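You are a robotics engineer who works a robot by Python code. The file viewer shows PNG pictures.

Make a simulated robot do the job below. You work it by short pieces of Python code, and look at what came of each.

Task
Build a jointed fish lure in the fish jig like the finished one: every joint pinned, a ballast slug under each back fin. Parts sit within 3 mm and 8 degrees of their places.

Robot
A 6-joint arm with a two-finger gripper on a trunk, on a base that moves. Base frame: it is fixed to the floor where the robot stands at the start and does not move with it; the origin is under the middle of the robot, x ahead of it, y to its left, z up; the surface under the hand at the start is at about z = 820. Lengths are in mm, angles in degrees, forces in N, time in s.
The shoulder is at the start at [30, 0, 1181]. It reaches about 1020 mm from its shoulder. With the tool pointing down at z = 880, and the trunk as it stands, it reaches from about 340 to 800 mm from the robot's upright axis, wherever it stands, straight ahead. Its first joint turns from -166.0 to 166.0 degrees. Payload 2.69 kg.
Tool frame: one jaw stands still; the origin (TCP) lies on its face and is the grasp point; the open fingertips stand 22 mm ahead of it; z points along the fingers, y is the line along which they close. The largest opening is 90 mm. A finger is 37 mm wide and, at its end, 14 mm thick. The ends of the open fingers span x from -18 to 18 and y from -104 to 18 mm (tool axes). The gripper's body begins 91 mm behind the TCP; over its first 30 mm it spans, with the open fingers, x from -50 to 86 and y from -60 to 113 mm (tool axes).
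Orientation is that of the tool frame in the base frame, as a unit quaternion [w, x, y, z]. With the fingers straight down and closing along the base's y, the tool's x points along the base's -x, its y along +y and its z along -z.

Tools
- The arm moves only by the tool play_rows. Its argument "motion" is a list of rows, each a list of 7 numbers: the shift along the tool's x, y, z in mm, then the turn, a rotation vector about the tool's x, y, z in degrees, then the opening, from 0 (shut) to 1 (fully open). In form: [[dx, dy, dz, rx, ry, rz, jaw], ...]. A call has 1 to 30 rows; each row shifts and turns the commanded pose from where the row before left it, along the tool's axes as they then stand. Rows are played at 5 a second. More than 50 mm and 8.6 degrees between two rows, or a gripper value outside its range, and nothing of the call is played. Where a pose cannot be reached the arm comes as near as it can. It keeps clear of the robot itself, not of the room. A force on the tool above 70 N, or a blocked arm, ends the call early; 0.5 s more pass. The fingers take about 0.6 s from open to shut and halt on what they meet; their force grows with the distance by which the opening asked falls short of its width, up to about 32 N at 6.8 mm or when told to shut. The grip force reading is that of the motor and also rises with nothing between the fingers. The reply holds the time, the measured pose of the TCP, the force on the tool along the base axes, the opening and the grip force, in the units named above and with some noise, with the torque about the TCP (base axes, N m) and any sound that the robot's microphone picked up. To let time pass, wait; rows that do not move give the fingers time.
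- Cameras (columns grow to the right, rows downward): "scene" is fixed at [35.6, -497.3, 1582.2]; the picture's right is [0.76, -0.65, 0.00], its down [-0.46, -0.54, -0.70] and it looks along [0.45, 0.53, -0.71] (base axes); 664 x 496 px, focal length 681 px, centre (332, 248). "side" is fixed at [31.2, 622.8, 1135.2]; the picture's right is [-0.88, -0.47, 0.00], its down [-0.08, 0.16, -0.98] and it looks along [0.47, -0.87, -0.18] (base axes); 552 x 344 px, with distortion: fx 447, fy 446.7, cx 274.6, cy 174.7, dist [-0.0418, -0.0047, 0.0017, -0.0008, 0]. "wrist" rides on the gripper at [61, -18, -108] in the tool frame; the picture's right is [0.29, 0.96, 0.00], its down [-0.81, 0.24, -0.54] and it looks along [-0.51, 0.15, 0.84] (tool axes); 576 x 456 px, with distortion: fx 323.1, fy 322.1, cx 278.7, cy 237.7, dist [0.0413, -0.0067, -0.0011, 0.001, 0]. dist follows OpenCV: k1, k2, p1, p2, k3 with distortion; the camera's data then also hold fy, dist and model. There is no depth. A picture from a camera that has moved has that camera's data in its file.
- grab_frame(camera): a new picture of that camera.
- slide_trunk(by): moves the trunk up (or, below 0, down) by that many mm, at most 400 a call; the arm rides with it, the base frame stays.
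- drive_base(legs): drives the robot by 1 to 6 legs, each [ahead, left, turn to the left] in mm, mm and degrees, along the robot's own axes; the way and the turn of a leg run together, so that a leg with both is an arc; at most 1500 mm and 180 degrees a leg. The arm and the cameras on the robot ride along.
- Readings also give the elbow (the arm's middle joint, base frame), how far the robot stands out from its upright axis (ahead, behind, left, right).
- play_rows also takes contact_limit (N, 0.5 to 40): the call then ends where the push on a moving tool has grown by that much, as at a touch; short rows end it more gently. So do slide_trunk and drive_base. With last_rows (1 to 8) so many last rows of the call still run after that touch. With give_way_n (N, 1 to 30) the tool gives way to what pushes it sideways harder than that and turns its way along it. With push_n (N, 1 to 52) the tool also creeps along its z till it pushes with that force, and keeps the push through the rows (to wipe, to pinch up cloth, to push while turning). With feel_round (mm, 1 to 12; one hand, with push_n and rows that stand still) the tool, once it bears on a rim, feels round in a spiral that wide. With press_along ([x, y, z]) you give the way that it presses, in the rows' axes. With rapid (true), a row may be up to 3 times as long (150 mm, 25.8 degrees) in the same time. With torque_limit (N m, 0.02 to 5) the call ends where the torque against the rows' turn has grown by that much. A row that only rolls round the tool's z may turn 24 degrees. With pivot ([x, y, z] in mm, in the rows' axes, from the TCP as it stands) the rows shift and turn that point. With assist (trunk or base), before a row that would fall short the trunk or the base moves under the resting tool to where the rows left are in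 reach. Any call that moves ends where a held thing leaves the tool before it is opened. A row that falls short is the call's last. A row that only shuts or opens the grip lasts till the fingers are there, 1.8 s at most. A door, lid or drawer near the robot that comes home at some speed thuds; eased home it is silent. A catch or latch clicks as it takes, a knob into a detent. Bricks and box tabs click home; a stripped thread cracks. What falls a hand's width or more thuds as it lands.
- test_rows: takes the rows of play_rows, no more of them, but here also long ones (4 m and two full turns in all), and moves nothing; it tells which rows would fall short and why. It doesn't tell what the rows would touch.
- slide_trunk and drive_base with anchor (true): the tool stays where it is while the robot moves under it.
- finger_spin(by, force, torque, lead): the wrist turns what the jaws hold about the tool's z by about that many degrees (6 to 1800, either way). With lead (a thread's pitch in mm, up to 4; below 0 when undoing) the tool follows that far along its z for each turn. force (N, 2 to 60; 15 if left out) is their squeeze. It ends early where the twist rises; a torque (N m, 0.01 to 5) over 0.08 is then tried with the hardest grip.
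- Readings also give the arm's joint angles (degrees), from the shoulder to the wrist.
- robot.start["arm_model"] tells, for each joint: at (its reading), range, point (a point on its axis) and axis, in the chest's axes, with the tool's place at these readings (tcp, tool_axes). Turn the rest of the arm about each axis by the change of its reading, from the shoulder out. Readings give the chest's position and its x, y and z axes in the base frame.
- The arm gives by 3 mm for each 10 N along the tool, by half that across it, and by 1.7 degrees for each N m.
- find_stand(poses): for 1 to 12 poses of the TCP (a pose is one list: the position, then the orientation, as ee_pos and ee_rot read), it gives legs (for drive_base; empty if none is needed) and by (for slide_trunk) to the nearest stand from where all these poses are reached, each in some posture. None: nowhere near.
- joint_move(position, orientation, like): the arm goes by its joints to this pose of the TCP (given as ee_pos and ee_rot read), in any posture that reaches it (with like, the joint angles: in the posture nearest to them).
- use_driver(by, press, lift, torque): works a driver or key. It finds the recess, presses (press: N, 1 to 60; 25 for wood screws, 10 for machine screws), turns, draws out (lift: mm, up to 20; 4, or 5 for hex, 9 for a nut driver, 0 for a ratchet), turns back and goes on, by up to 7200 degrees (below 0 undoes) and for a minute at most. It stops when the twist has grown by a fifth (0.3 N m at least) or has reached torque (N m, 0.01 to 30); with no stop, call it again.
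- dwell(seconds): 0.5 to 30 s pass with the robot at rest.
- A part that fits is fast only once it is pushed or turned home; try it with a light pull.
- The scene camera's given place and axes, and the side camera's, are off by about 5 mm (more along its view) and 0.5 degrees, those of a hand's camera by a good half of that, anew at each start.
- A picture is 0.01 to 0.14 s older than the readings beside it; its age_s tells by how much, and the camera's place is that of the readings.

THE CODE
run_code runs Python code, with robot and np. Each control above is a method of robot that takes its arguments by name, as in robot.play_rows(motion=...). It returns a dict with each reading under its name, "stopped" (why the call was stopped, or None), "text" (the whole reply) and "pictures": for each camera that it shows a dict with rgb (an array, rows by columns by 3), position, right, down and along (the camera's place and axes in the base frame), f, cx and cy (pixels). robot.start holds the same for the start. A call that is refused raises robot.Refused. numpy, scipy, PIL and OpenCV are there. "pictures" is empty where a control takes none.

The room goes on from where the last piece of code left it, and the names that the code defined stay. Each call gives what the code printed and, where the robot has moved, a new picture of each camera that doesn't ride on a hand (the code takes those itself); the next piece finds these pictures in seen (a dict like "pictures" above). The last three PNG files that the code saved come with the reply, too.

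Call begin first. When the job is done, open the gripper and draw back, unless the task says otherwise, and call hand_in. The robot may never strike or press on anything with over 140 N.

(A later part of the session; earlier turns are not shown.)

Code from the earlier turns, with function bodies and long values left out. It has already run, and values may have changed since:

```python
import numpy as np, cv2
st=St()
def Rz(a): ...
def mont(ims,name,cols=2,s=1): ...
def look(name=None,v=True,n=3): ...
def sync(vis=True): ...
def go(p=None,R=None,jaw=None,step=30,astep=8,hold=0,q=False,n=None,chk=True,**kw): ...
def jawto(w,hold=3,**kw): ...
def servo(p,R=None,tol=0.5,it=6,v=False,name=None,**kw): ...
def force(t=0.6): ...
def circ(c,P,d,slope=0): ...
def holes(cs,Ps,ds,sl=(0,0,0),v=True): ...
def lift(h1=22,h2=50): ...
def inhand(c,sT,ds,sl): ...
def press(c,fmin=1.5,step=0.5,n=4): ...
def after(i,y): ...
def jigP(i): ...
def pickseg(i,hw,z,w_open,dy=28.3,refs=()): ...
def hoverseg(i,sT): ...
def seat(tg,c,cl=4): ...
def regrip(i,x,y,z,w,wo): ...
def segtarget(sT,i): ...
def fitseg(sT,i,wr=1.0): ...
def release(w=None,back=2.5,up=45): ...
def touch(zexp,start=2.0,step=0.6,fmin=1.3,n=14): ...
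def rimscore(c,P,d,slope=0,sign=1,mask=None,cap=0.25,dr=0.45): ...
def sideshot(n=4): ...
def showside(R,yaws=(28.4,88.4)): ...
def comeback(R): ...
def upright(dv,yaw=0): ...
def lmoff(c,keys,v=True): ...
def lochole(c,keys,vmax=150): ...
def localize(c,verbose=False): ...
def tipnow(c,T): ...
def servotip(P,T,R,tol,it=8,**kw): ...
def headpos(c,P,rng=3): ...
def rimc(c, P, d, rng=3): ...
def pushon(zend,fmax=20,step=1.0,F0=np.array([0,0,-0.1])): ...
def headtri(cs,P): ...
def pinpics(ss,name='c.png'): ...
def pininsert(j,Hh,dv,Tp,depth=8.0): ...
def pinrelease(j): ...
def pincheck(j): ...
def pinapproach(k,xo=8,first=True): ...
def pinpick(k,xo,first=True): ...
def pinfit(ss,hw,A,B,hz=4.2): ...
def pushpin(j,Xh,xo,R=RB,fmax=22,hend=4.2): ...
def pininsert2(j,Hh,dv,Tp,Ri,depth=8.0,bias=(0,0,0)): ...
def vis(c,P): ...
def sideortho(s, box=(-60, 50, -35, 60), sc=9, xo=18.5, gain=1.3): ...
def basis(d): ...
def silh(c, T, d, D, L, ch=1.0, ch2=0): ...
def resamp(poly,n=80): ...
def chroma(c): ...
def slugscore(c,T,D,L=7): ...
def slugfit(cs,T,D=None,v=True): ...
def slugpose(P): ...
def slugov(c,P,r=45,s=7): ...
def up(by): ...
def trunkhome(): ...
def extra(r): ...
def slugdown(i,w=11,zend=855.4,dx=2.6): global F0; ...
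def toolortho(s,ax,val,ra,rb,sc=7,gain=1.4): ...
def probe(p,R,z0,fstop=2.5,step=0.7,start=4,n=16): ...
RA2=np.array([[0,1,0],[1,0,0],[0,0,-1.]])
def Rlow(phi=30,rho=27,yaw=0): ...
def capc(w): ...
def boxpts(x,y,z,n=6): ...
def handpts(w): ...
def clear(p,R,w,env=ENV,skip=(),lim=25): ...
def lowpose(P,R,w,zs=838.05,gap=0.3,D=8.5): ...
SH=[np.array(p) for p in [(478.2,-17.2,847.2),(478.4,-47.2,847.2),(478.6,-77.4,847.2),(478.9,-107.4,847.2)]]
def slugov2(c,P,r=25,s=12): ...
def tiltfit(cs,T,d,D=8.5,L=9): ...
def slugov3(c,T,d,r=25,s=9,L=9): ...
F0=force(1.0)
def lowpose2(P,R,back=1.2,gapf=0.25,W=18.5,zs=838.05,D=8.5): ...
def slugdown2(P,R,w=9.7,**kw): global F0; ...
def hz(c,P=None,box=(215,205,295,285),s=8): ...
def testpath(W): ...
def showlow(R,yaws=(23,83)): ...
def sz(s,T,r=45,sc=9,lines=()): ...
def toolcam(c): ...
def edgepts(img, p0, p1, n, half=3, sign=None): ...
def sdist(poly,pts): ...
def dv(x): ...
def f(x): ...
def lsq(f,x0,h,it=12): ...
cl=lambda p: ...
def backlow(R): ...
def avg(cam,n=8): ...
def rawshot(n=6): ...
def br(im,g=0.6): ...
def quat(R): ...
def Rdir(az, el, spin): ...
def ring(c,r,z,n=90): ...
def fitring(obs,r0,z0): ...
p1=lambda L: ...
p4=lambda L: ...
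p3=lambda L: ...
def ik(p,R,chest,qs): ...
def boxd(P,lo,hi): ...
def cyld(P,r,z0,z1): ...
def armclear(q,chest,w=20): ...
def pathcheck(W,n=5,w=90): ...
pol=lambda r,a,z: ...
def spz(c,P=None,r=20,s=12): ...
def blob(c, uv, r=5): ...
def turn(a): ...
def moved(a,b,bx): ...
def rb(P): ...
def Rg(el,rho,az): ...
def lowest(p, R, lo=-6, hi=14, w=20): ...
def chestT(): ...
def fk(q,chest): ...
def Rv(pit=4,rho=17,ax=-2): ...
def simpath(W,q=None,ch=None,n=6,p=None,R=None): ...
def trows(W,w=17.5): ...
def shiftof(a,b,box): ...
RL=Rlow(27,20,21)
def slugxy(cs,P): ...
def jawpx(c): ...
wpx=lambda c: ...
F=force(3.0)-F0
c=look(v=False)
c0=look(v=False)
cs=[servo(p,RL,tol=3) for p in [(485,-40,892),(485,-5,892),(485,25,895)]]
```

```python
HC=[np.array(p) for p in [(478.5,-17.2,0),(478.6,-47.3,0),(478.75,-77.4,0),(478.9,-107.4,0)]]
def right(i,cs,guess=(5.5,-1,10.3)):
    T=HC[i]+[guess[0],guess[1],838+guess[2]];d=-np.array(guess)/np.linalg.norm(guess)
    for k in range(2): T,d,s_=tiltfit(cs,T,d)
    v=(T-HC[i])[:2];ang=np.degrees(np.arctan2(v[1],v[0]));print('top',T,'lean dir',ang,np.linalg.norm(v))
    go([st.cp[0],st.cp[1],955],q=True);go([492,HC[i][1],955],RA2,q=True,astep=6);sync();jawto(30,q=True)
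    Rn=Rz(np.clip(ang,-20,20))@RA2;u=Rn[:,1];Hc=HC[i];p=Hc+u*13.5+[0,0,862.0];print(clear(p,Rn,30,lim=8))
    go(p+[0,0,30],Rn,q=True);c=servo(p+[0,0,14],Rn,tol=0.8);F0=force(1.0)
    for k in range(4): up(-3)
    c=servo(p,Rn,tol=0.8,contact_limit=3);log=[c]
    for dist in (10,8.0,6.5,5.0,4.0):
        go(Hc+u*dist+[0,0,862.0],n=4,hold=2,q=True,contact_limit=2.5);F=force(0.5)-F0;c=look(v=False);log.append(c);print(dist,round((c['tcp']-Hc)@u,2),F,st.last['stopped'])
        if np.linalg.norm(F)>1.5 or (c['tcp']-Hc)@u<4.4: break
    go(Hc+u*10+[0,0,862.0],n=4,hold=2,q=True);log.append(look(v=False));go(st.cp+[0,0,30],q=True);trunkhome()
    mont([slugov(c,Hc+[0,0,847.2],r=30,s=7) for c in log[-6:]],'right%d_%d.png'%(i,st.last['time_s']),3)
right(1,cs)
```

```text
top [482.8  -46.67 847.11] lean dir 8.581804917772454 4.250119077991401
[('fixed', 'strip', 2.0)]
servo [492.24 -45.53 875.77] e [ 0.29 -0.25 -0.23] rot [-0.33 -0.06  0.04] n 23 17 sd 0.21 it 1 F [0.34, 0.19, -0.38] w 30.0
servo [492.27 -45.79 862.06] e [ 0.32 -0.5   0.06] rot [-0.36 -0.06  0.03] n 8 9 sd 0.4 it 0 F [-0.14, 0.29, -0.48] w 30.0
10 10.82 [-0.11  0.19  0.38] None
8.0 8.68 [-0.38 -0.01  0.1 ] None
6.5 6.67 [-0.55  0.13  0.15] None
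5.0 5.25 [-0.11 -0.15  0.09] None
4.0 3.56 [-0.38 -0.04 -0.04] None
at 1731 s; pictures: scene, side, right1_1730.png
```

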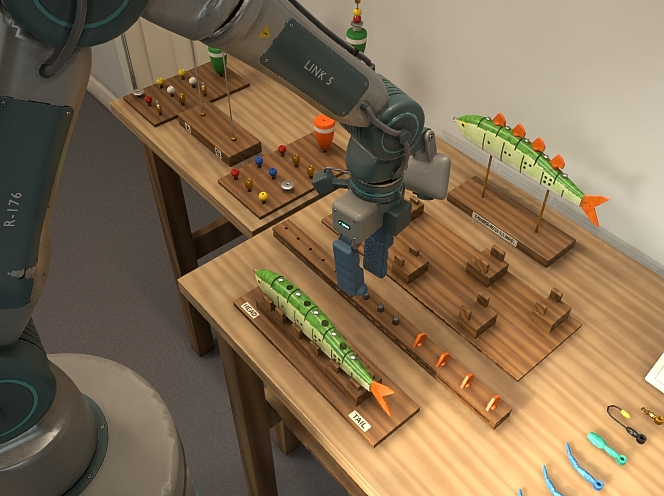

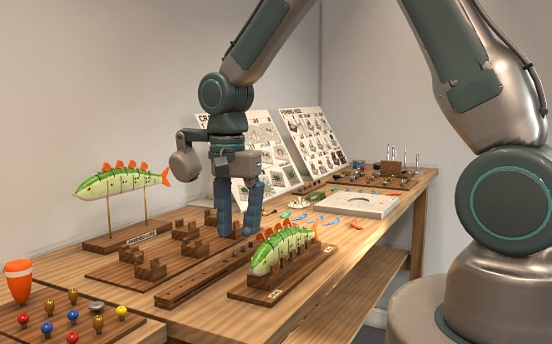

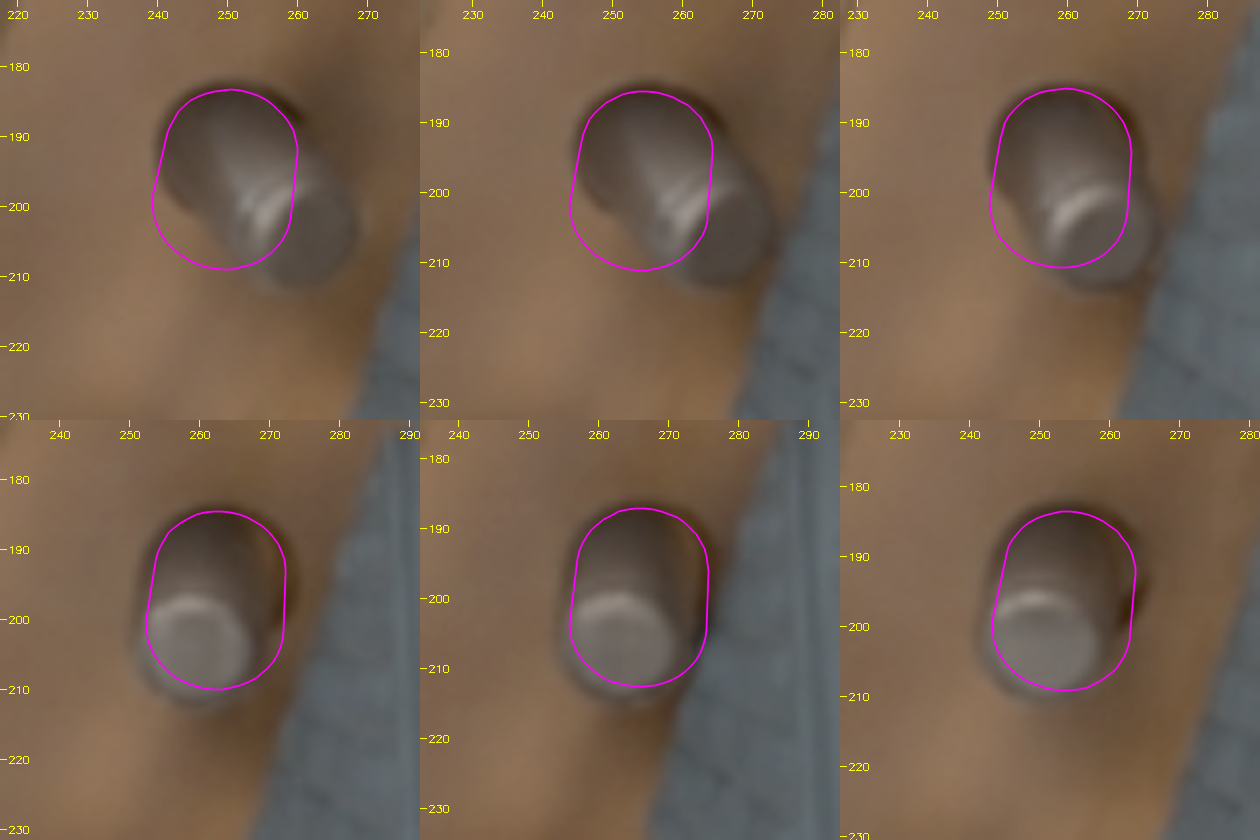

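```python
def viewslug(i,R):
    go([st.cp[0],st.cp[1],950],q=True);go([482,HC[i][1]+15,950],R,q=True,astep=6);sync();jawto(35,q=True)
    cs=[servo([485,HC[i][1]+d,z],R,tol=3) for d,z in [(70,895),(40,892),(8,892)]]
    SH[i]=slugxy(cs,SH[i]);print('slug',SH[i]);return cs
cs=viewslug(1,RL)
log=slugdown2(SH[1],RL,w=10.2,back=1.0,gapf=0.3)
jawto(6.6,hold=5,q=True);F=force(1.0)-F0;c=look(v=False);print('w',st.last['gripper_width'],'g',st.last['grip_force'],'wpx',wpx(c),F,c['tcp']);cg=c
mont([slugov2(cs[1],SH[1],r=30,s=9),hz(log[-1],SH[1],s=7),hz(cg,SH[1],s=7)],'s2g.png',3)
```

```text
servo [485.44  22.72 895.87] e [0.44 0.02 0.87] rot [-0.26  0.2   0.2 ] n 153 188 sd 0.18 it 0 F [0.21, 0.13, -0.03] w 34.8
servo [485.28  -7.25 891.25] e [ 0.28  0.05 -0.75] rot [-0.24  0.17  0.18] n 149 177 sd 0.14 it 0 F [-0.24, -0.21, -0.04] w 34.8
servo [484.78 -38.97 892.25] e [-0.22  0.33  0.25] rot [-0.27  0.17  0.23] n 135 156 sd 0.15 it 0 F [-0.13, -0.67, 0.01] w 34.8
slug [478.29 -48.01 847.2 ]
target [476.5  -48.06 862.86] {'rim': array([-15.99,  -0.1 ,   7.47]), 'wc': np.float64(7.75), 'hs': np.float64(8.39)} [('fixed', 'strip', 0.5), ('fixedback', 'strip', 7.2), ('moving', 'strip', 1.8), ('box', 'fin0', 7.0), ('blob', 'cradlewall', 4.4)]
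servo [476.3  -48.42 875.52] e [-0.19 -0.36  0.16] rot [0.08 0.16 0.22] n 111 154 sd 0.14 it 1 F [0.04, 0.22, -0.38] w 10.6
  cmd 873.02 [-0.37 -0.56 10.47] [0.09 0.13 0.23] 10.6
  cmd 870.52 [-0.43 -0.69  8.32] [0.12 0.22 0.47] 10.6
  cmd 868.02 [-0.71 -0.73  5.92] [ 0.26 -0.09  0.06] 10.6
  cmd 865.52 [-0.93 -0.69  3.22] [ 0.58 -0.23 -0.02] 10.6
  cmd 864.32 [-0.04 -0.85  1.52] [-0.18  0.17  0.22] 10.6
  cmd 863.82 [-0.38 -0.99  1.18] [-0.47  0.18 -0.25] 10.6
  cmd 863.32 [-0.19 -0.94  1.23] [0.35 0.24 0.53] 10.6
  cmd 862.82 [-0.76 -0.66 -0.07] [-0.2   0.36  0.73] 10.6
  cmd 862.32 [-0.72 -0.77  0.03] [-0.03  0.73  0.76] 10.6
  cmd 861.82 [-0.72 -0.74  0.03] [-0.35  0.53  0.79] 10.6
  cmd 861.32 [-0.81 -0.79 -0.11] [-0.13  0.73  4.49] 10.0
w 7.1 g 3.2 wpx 7.5 [0.26 0.68 2.96] [476.5  -48.96 863.01]
at 1761 s; pictures: scene, side, s2g.png
```

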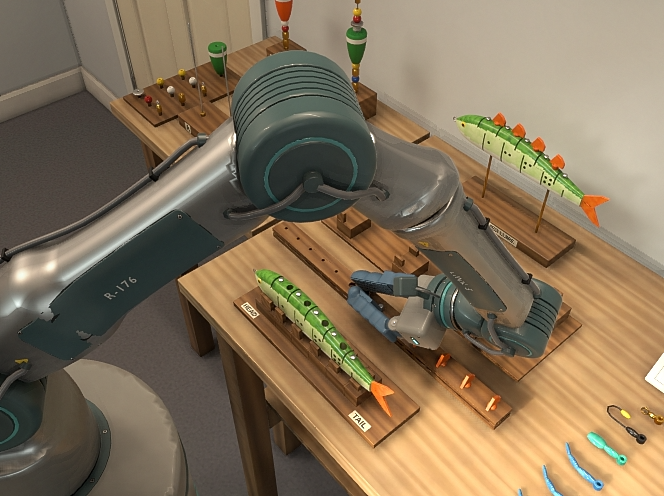

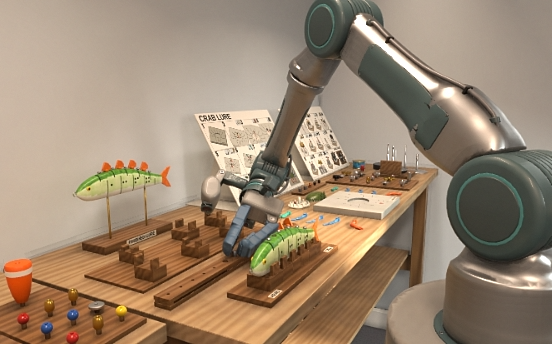

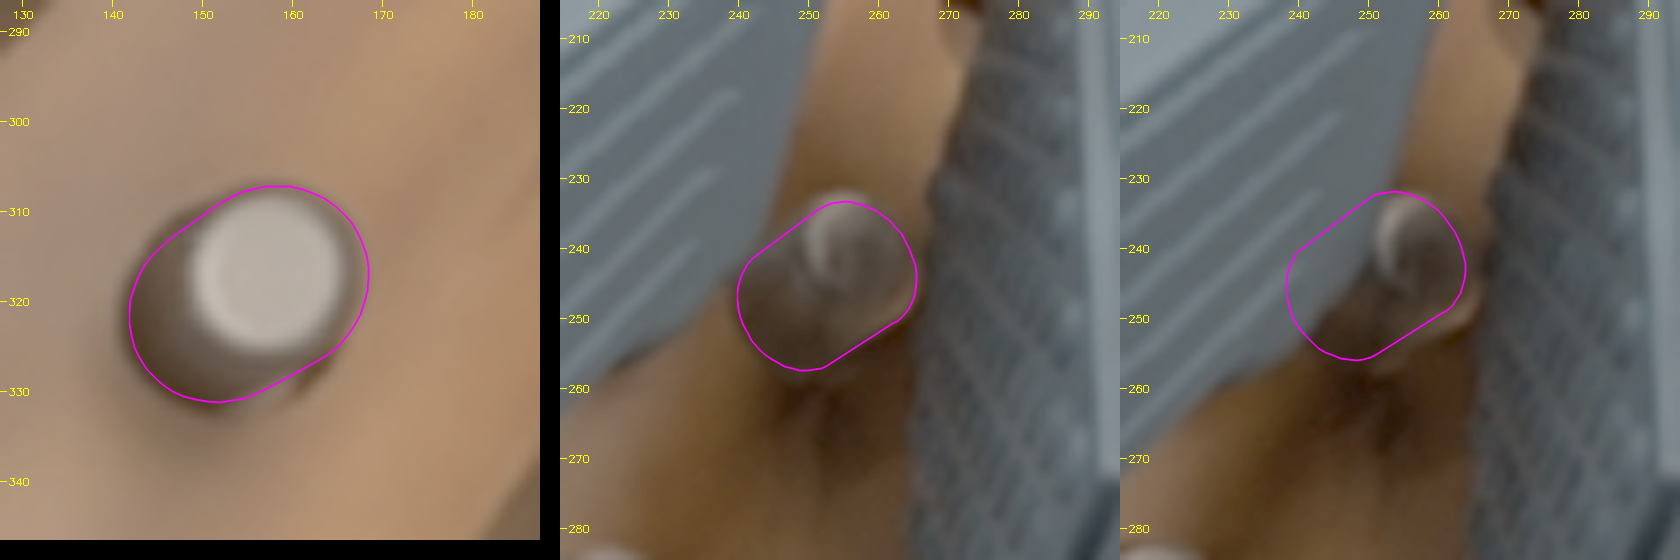

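```python
log=[cg]
for step in [1.0,1.0,1.0,1.0,1.0]:
    up(step);F=force(0.8)-F0;c=look(v=False);log.append(c)
    print(c['tcp'],F,st.last['gripper_width'],st.last['grip_force'],wpx(c),extra(st.last))
    if np.linalg.norm(F)>3.5: break
mont([hz(c,SH[1],box=(225,215,285,275),s=8) for c in log],'s2h.png',3)
```

```text
[476.2  -48.9  862.65] [0.19 0.68 0.87] 7.1 3.2 7.56 []
[475.96 -48.85 863.39] [ 0.45  0.05 -0.18] 7.1 3.3 7.58 []
[475.96 -48.9  864.17] [0.3  0.02 0.17] 7.1 3.1 7.56 []
[476.32 -48.42 865.7 ] [ 0.21 -0.21 -0.05] 7.1 3.3 7.55 []
[475.98 -48.57 866.5 ] [-0.02 -0.05  0.16] 7.1 3.2 7.57 []
at 1768 s; pictures: scene, side, s2h.png
```

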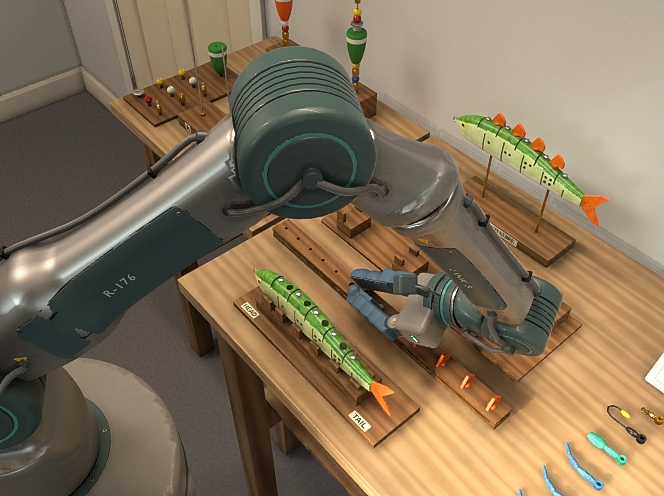

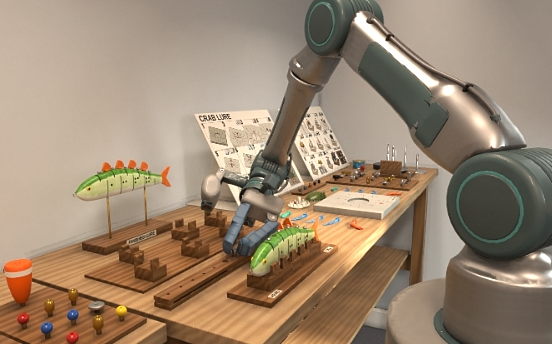

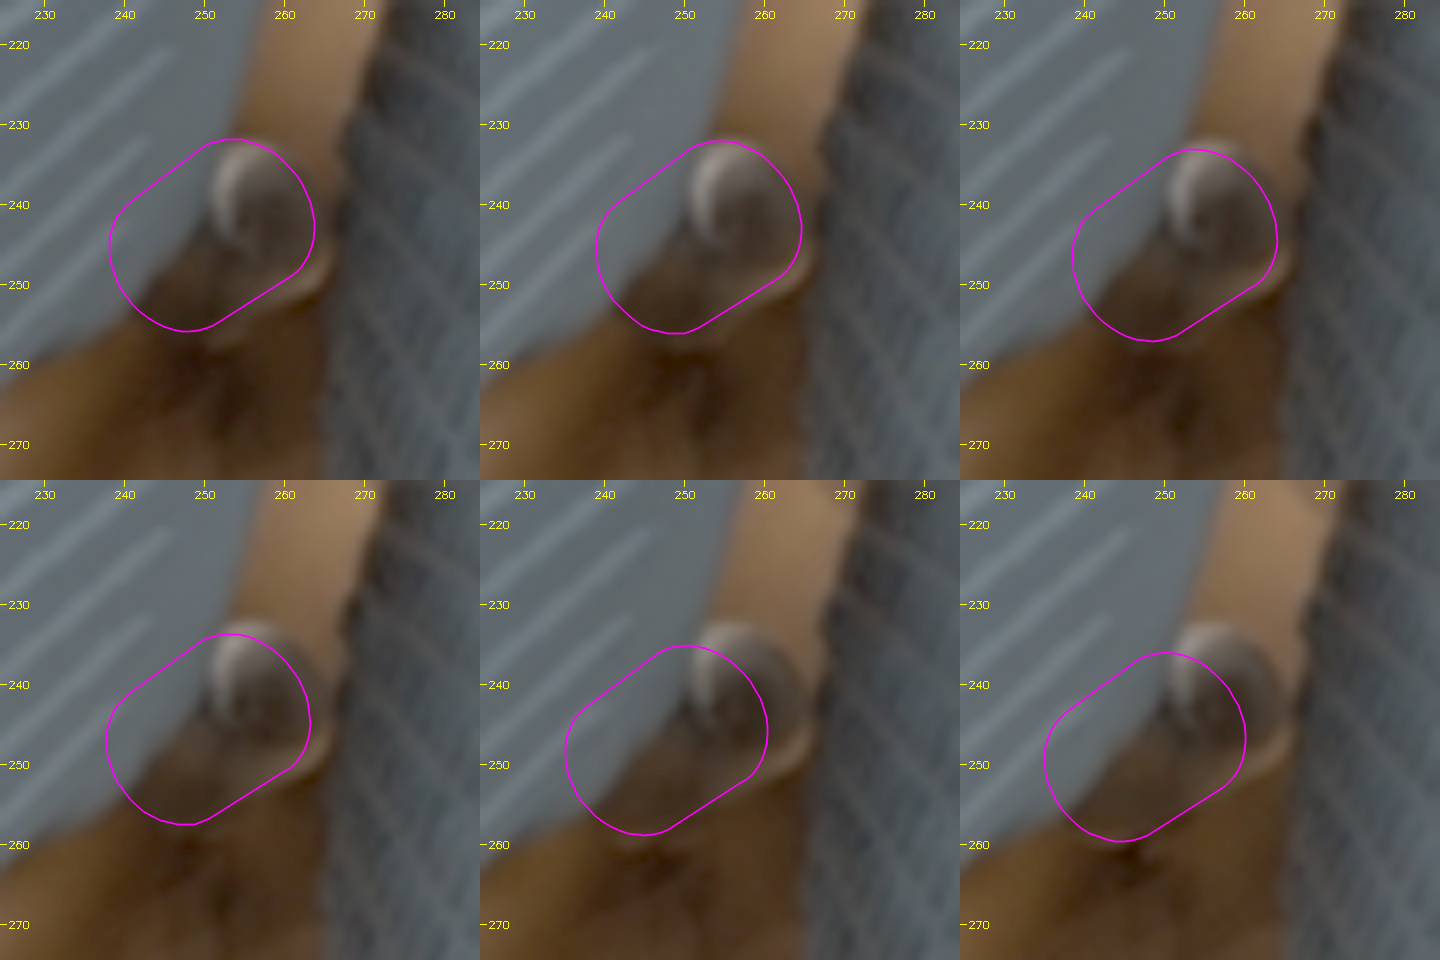

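```python
def stress(n,amp=3.0):
    p0=st.cp.copy();R0_=st.cR.copy();piv=R0_@np.array([-22,-5,11.]);t0=st.last['time_s'];rec=[]
    for i in range(n):
        Q=Rz(-amp*(1 if i%2==0 else 0))
        go(p0+piv-Q@piv,Q@R0_,hold=i%3,q=True);rec.append(st.last['grip_force'])
    print('t',round(st.last['time_s']-t0),rec)
ims=[hz(log[-1],None,box=(225,215,285,275),s=8)]
for k in range(2):
    stress(20);F=force(25)-F0;c=look(v=False);print(F,wpx(c),st.last['grip_force'],c['tcp']);ims.append(hz(c,None,box=(225,215,285,275),s=8))
mont(ims,'s2i.png',3)
```

```text
t 13 [3.6, 2.9, 2.7, 0.0, 0.0, 0.1, 0.0, 0.0, 0.0, 0.1, 0.0, 0.1, 0.1, 0.0, 0.0, 0.0, 0.0, 0.0, 0.1, 0.1]
[0.02 0.08 0.18] 6.59 0.0 [476.39 -48.15 866.84]
t 13 [0.1, 0.1, 0.1, 0.0, 0.1, 0.0, 0.1, 0.0, 0.0, 0.0, 0.1, 0.1, 0.1, 0.1, 0.1, 0.1, 0.0, 0.0, 0.0, 0.0]
[-0.12  0.05  0.18] 6.59 0.1 [475.49 -49.07 866.35]
at 1844 s; pictures: scene, side, s2i.png
```

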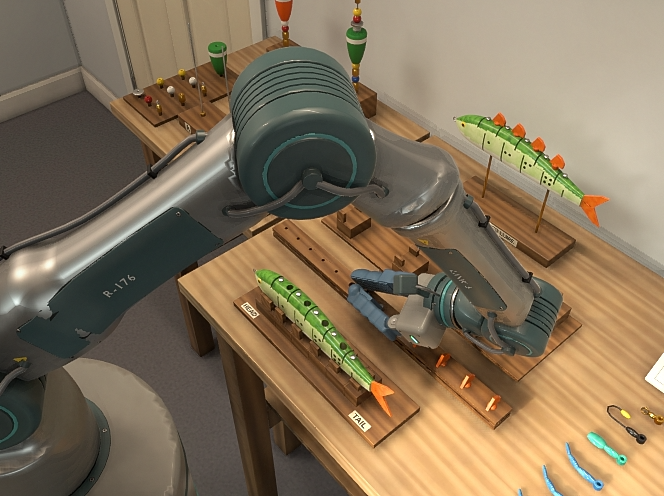

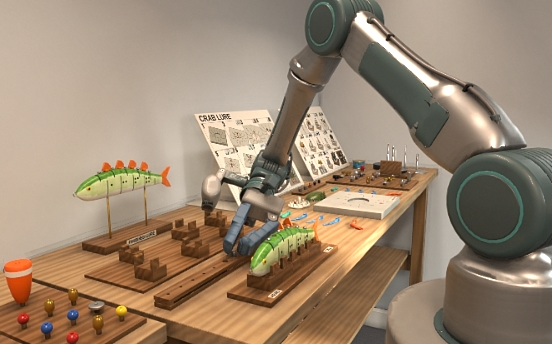

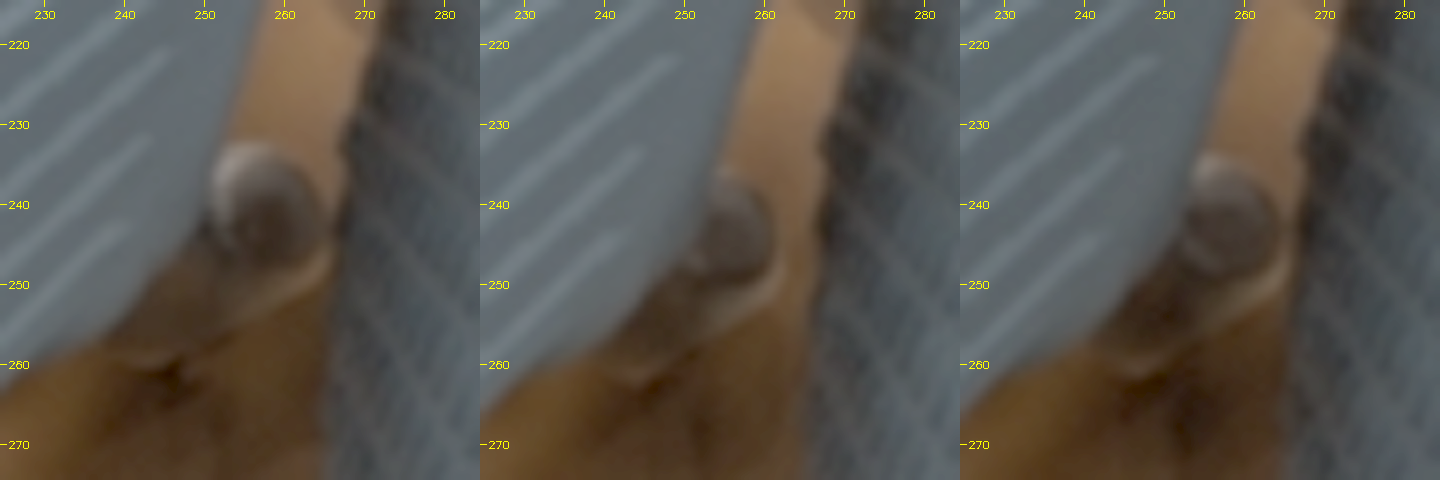

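```python
up(12);sync();trunkhome()
cs=viewslug(1,RL)
def slugdown2(P,R,w=9.8,fstop=0.9,**kw):
    global F0
    t,info=lowpose2(P,R,**kw);print('target',t,info,clear(t,R,w,lim=8));zend=t[2]
    go([st.cp[0],st.cp[1],max(st.cp[2],t[2]+22)],q=True);jawto(w+6,hold=2,q=True);jawto(w,q=True);go(t+[0,0,22],R,q=True)
    c=servo(t+[0.35,0.35,12.5],R,tol=(0.35,0.45,0.9),contact_limit=4,it=10)
    F0=force(2.0);z=np.mean([c['tcp'][2],look(v=False)['tcp'][2]]);log=[c];s=''
    while z>zend-1.8:
        step=3 if z>zend+4.5 else (1.3 if z>zend+1.5 else 0.5);up(-step);z-=step;F=force(0.5 if step>1 else 1.0)-F0;c=look(v=False);log.append(c)
        s+=' %.1f:%.1f'%(c['tcp'][2]-zend,F[2])
        if F[2]>fstop or np.linalg.norm(F)>1.8: break
    print(s,'| off',c['tcp']-t,F,wpx(c))
    return log
log=slugdown2(SH[1],RL,back=1.0,gapf=0.3)
jawto(6.6,hold=5,q=True);F=force(1.0)-F0;c=look(v=False);print('w',st.last['gripper_width'],'g',st.last['grip_force'],'wpx',wpx(c),F,c['tcp']);cg=c
mont([slugov2(cs[1],SH[1],r=30,s=9),hz(log[-1],SH[1],s=7),hz(cg,SH[1],s=7)],'s2j.png',3)
```

```text
servo [483.92  23.33 897.36] e [-1.08  0.63  2.36] rot [ 0.35 -0.15 -0.03] n 141 191 sd 0.18 it 0 F [-0.14, 0.14, -0.36] w 35.2
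servo [485.71  -7.19 892.23] e [0.71 0.11 0.23] rot [ 0.27 -0.18 -0.12] n 142 172 sd 0.15 it 0 F [-0.58, -0.49, 0.4] w 35.2
servo [485.44 -39.44 891.14] e [ 0.44 -0.14 -0.86] rot [ 0.3  -0.13 -0.13] n 149 148 sd 0.14 it 0 F [0.18, -0.26, 0.19] w 35.2
slug [479.18 -46.84 847.2 ]
target [477.39 -46.88 862.86] {'rim': array([-15.99,  -0.1 ,   7.47]), 'wc': np.float64(7.75), 'hs': np.float64(8.39)} [('fixed', 'strip', 0.5), ('fixedback', 'strip', 7.2), ('moving', 'strip', 0.9), ('box', 'fin0', 7.9), ('blob', 'cradlewall', 4.4)]
servo [477.64 -46.78 875.45] e [-0.09 -0.25  0.1 ] rot [ 0.22 -0.04 -0.13] n 109 147 sd 0.14 it 2 F [-0.08, 0.0, -0.14] w 9.9
 9.5:0.1 6.6:-0.2 4.2:0.3 1.9:-0.2 1.1:0.1 1.0:0.3 0.1:-0.0 0.1:0.2 -0.2:2.9 | off [-0.67 -0.39 -0.21] [0.03 0.47 2.88] 10.33
w 7.0 g 1.7 wpx 7.37 [0.24 0.22 3.57] [477.72 -47.24 862.69]
at 1873 s; pictures: scene, side, s2j.png
```

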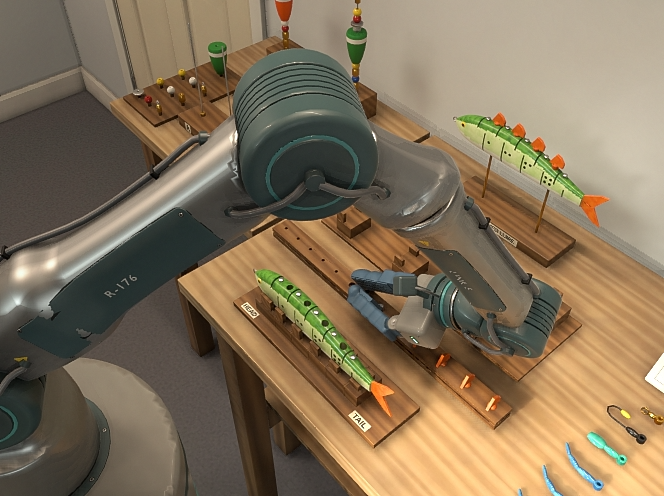

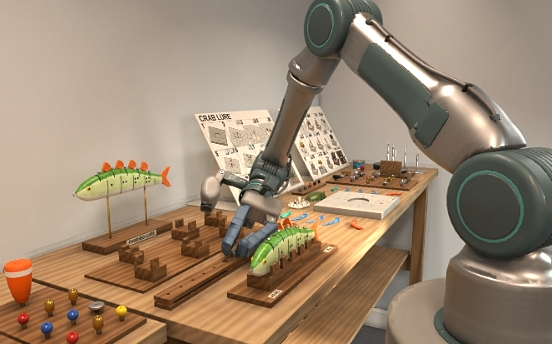

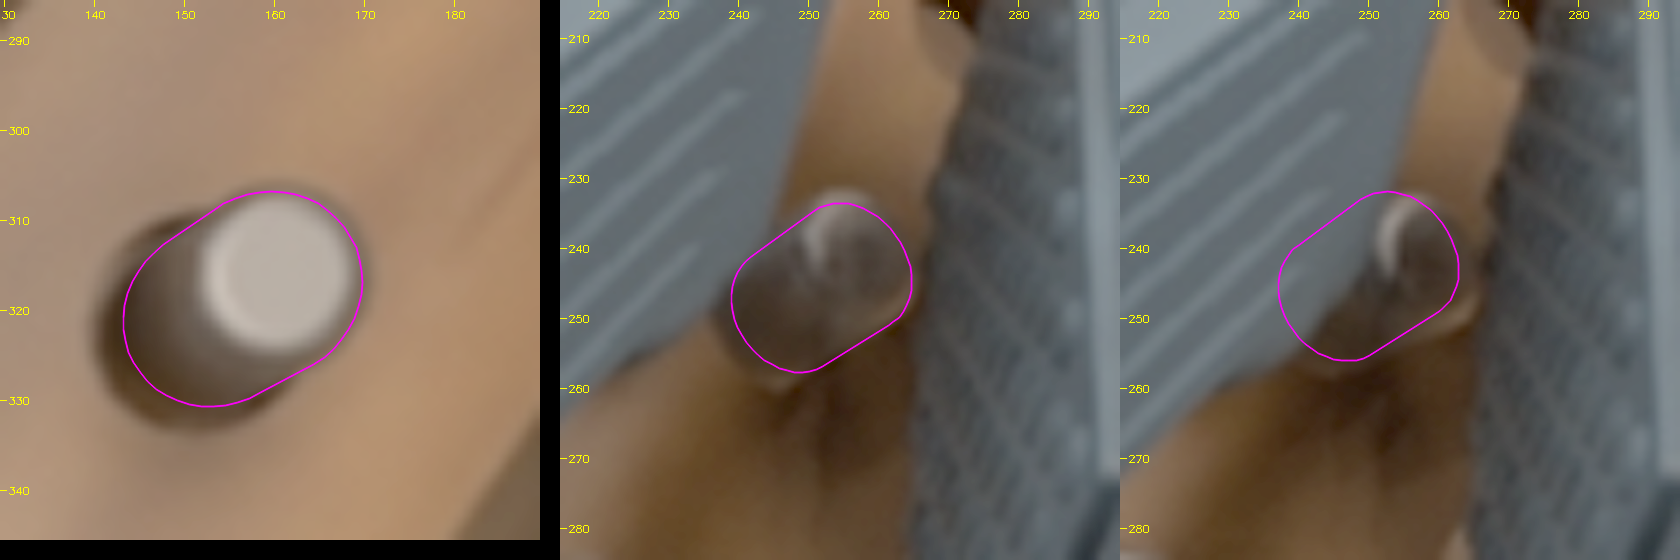

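```python
def reclose(P,R,a=6.5,n=6,gmin=2.4,w=9.9):
    t,_=lowpose2(P,R,back=1.0,gapf=0.3);nh=R[:,1].copy();nh[2]=0;nh/=np.linalg.norm(nh);ims=[]
    for k in range(n):
        c=look(v=False);e=c['tcp']-t;e[2]=0;F=force(0.5)-F0
        up(2.0);jawto(w+4,hold=3,q=True);jawto(w,hold=3,q=True)
        c=look(v=False);e=c['tcp']-(t-nh*0.75);e[2]=0
        if np.abs(e).max()>0.4: go(st.cp-e*0.7,hold=2,q=True)
        for j in range(8):
            up(-0.5);F=force(0.7)-F0
            if F[2]>0.9: break
        jawto(a,hold=5,q=True);F=force(1.0)-F0;c=look(v=False);e=c['tcp']-t;g=st.last['grip_force'];ims.append(hz(c,P,s=7))
        print(k,'asked',a,'w',st.last['gripper_width'],'g',g,'wpx',wpx(c),'F',F,'off nh %.2f fwd %.2f z %.2f'%(e@nh,e@np.cross([0,0,1],nh),e[2]))
        if g>12: a+=0.3
        elif g>=gmin and e@nh<-0.2: break
    return c,ims
SH[1]=np.array([478.9,-47.1,847.2])
cg,ims=reclose(SH[1],RL);mont(ims,'s2k.png',3)
```

```text
t 1882.1 p [477.5 -48.1 864.2] err [ 0.45 -1.65  1.9 ] rerr [ 0.39 -0.16 -0.14] F [-0.1, 0.1, 2.6] w 6.0 g 0.2 stop stopped in row 6: the held thing left the tool; the commanded pose is now the measured one 
   >> ['stopped in row 6: the held thing left the tool; the commanded pose is now the measured one']
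Traceback (most recent call last):
  File "code163", line 17, in <module>
    cg,ims=reclose(SH[1],RL);mont(ims,'s2k.png',3)
           ~~~~~~~^^^^^^^^^^
  File "code163", line 11, in reclose
    jawto(a,hold=5,q=True);F=force(1.0)-F0;c=look(v=False);e=c['tcp']-t;g=st.last['grip_force'];ims.append(hz(c,P,s=7))
    ~~~~~^^^^^^^^^^^^^^^^^
  File "code27", line 4, in jawto
    return go(jaw=float(np.clip(w/90.,0,1)),hold=hold,**kw)
  File "code23", line 27, in go
    if 'contact_limit' not in kw: raise Short('stopped')
                                  ^^^^^^^^^^^^^^^^^^^^^^
Short: stopped
at 1882 s; pictures: scene, side
```

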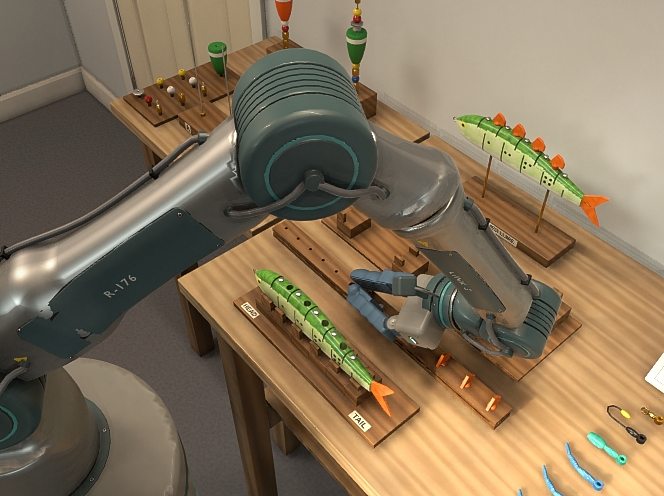

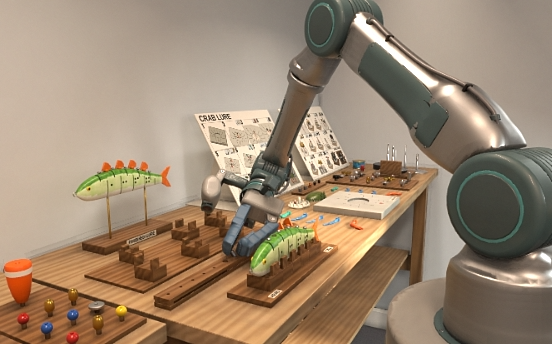

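```python
import inspect
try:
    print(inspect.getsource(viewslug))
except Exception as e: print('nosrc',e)
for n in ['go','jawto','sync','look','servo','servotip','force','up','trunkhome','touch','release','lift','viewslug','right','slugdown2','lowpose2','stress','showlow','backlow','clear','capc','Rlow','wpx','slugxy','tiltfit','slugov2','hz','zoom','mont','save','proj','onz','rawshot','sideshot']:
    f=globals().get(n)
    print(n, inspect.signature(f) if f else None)
up(12); sync(); trunkhome(); r=viewslug(1,RL); print(r if not isinstance(r,(list,tuple)) else len(r))
```

```text
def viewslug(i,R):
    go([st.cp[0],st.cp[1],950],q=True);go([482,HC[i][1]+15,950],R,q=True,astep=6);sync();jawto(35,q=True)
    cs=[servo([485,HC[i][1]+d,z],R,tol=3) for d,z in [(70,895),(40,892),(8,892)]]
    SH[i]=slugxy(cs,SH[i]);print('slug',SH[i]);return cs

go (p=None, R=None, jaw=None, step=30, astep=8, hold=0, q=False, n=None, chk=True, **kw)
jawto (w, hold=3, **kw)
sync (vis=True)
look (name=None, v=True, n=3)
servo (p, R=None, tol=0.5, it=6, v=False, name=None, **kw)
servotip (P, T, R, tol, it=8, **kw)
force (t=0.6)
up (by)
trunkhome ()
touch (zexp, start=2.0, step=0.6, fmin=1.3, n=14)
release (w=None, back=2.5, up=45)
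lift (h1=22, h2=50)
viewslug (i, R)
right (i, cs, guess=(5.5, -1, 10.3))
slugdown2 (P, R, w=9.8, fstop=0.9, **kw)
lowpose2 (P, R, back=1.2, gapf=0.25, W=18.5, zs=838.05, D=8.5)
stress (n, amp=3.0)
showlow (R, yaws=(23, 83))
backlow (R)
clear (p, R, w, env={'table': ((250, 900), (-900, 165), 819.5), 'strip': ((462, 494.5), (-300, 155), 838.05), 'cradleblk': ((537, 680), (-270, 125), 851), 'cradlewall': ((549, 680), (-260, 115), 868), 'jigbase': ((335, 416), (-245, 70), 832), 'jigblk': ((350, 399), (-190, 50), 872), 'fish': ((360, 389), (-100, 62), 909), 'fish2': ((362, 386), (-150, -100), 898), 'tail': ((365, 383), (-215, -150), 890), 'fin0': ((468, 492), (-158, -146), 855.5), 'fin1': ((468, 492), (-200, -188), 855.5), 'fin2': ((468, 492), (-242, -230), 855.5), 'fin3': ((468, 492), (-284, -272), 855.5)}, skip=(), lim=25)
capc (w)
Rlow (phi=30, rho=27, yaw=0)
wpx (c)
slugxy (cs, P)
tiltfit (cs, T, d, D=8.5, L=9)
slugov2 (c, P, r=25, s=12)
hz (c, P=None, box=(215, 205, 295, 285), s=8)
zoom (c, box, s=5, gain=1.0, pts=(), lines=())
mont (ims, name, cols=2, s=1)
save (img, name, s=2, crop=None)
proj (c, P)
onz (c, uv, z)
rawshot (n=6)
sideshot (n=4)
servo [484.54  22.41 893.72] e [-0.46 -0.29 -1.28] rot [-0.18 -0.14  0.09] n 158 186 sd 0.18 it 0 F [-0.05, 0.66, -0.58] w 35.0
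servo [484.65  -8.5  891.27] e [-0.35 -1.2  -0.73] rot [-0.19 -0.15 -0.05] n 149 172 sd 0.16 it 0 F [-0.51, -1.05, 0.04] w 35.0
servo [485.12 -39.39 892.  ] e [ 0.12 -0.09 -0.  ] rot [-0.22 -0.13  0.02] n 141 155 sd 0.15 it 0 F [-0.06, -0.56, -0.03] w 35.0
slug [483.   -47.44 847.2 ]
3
at 1888 s; pictures: scene, side
```

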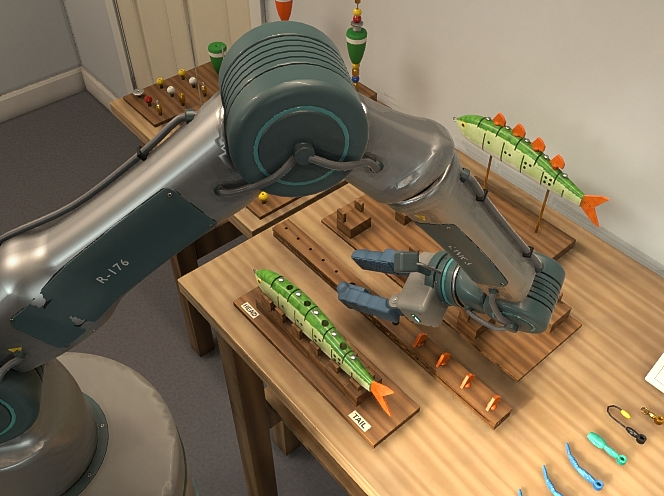

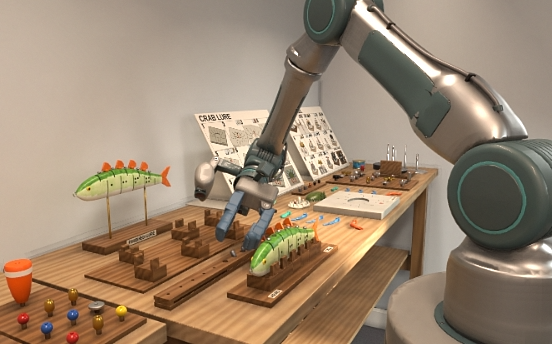

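```python
cs=r
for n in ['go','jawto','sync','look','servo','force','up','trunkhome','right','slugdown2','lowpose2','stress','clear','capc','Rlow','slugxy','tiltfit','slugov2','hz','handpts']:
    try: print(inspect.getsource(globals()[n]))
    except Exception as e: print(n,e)
mont([slugov2(c,SH[1]) for c in cs],'v136.png',cols=3)
```

```text
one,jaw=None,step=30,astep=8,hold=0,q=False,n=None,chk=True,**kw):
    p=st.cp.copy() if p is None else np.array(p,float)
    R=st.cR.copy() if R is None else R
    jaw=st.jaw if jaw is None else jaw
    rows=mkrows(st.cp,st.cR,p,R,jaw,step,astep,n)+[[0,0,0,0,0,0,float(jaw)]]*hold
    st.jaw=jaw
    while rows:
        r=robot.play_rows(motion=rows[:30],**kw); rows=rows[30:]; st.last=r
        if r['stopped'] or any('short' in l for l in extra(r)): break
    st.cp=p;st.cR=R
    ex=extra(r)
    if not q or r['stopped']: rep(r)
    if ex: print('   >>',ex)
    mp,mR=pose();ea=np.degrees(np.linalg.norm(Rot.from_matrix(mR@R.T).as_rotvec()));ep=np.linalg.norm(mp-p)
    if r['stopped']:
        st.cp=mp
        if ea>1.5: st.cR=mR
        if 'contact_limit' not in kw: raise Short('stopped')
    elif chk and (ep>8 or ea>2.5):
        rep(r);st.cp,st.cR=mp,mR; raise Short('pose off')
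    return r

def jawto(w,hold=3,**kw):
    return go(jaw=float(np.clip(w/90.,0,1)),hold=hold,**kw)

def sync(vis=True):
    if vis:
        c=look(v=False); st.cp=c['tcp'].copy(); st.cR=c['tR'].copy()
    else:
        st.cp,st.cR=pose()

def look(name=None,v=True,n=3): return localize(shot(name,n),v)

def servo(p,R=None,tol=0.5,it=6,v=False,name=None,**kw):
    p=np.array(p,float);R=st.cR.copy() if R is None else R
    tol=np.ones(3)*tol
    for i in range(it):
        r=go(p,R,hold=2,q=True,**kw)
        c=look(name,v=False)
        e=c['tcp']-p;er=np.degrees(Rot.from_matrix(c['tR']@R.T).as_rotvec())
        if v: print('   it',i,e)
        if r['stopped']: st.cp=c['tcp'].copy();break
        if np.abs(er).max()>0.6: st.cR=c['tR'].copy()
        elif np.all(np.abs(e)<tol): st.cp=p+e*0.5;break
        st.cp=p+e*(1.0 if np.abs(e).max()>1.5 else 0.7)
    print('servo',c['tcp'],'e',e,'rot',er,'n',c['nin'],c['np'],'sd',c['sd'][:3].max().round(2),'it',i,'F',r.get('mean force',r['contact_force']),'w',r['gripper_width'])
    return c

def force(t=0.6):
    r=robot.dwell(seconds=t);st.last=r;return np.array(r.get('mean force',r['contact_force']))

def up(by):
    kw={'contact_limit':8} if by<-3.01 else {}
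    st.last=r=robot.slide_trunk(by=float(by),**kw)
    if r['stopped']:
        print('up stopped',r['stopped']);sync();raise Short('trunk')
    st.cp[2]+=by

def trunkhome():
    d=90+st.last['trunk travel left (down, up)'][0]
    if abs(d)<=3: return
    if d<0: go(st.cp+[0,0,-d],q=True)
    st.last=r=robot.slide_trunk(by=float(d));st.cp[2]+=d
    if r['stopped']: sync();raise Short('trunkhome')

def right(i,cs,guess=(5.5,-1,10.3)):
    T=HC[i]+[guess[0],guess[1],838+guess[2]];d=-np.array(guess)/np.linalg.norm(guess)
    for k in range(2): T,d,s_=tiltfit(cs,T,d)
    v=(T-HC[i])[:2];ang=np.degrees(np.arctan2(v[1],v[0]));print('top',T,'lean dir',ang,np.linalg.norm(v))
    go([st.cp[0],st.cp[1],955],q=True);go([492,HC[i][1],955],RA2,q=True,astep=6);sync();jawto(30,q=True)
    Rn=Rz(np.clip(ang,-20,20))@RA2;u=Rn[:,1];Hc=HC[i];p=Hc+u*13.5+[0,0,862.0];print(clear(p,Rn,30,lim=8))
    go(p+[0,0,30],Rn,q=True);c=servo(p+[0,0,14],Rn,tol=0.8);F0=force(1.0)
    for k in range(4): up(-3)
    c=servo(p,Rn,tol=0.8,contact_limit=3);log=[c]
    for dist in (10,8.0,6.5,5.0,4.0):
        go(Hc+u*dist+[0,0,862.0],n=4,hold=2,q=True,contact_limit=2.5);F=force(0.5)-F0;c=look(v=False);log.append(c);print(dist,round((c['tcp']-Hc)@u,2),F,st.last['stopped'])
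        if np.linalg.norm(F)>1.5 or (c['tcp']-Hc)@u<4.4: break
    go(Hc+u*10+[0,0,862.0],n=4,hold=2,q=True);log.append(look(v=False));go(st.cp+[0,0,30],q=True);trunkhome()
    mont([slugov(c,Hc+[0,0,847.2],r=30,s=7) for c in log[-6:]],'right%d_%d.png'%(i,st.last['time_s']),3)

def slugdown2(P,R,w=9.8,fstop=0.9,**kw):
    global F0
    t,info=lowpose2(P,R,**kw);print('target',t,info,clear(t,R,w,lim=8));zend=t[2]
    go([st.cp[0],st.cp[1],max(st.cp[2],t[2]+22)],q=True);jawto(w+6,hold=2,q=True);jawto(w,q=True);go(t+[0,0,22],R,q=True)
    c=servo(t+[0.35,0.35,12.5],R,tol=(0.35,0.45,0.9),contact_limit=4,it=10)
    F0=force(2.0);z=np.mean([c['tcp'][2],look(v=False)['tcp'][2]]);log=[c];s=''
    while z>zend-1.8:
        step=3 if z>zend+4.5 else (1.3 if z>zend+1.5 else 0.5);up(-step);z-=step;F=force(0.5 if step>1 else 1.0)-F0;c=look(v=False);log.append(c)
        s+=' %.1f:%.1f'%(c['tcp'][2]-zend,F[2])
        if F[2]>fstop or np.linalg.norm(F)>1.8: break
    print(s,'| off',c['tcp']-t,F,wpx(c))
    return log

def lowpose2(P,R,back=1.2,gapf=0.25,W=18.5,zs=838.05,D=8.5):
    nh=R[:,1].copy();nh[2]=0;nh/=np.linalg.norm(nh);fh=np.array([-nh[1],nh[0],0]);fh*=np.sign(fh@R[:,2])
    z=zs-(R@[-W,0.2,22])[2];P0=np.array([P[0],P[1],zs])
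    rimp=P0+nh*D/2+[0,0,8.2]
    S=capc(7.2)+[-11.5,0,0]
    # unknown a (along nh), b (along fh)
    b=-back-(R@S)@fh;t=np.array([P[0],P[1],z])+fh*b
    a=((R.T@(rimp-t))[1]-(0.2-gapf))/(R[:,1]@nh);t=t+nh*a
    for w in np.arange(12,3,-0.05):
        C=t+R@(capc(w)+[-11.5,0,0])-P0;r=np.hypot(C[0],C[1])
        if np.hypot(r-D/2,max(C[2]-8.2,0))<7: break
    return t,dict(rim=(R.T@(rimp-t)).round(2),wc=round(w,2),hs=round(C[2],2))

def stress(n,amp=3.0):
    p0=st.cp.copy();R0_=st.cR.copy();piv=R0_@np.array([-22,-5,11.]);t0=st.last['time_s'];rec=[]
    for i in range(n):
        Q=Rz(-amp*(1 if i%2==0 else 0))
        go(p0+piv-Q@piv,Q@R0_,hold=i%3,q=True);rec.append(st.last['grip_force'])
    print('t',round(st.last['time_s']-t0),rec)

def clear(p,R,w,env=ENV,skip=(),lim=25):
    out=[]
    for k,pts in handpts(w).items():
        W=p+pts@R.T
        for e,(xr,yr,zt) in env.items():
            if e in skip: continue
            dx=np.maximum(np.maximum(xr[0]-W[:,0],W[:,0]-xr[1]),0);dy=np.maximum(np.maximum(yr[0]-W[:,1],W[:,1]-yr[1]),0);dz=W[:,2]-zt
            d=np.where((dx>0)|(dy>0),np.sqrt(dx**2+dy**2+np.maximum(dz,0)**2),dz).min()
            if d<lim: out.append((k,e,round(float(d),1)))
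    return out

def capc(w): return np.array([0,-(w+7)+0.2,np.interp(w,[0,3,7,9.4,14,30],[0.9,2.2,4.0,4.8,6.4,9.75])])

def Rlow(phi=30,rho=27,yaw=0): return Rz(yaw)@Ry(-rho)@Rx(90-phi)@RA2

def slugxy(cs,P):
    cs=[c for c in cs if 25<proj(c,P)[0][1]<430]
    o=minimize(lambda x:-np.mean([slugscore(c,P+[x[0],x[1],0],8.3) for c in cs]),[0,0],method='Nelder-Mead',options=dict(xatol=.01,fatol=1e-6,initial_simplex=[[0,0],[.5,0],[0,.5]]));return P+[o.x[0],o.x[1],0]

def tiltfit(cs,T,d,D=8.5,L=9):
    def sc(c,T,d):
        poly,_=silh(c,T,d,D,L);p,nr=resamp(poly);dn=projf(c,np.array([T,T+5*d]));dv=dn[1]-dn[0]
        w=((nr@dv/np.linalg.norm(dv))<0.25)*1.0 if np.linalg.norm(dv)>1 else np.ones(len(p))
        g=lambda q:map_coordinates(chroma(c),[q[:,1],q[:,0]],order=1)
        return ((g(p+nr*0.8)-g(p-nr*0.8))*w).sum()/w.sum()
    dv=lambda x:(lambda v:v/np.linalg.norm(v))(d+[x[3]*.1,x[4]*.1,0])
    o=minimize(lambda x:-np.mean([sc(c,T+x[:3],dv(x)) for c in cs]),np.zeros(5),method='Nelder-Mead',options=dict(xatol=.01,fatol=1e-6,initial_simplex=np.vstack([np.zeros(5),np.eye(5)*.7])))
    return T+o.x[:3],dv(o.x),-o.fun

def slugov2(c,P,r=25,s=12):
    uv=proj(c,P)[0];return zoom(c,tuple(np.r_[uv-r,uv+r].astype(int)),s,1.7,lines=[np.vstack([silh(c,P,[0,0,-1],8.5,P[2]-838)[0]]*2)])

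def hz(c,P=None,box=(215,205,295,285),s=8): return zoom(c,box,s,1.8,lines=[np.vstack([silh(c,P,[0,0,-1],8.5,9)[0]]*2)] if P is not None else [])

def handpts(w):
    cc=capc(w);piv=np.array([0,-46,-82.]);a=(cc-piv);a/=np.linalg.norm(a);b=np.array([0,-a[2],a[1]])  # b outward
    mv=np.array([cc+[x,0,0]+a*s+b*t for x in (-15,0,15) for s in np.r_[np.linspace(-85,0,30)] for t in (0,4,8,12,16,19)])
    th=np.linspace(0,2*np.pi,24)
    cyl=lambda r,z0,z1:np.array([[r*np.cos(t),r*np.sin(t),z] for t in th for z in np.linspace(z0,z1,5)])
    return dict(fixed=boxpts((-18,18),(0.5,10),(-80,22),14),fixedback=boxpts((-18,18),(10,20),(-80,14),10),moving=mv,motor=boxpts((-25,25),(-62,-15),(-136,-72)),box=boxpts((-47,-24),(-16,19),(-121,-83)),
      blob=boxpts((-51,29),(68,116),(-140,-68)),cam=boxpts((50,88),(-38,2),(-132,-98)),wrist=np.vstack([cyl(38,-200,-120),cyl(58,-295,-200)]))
at 1888 s; pictures: v136.png
```

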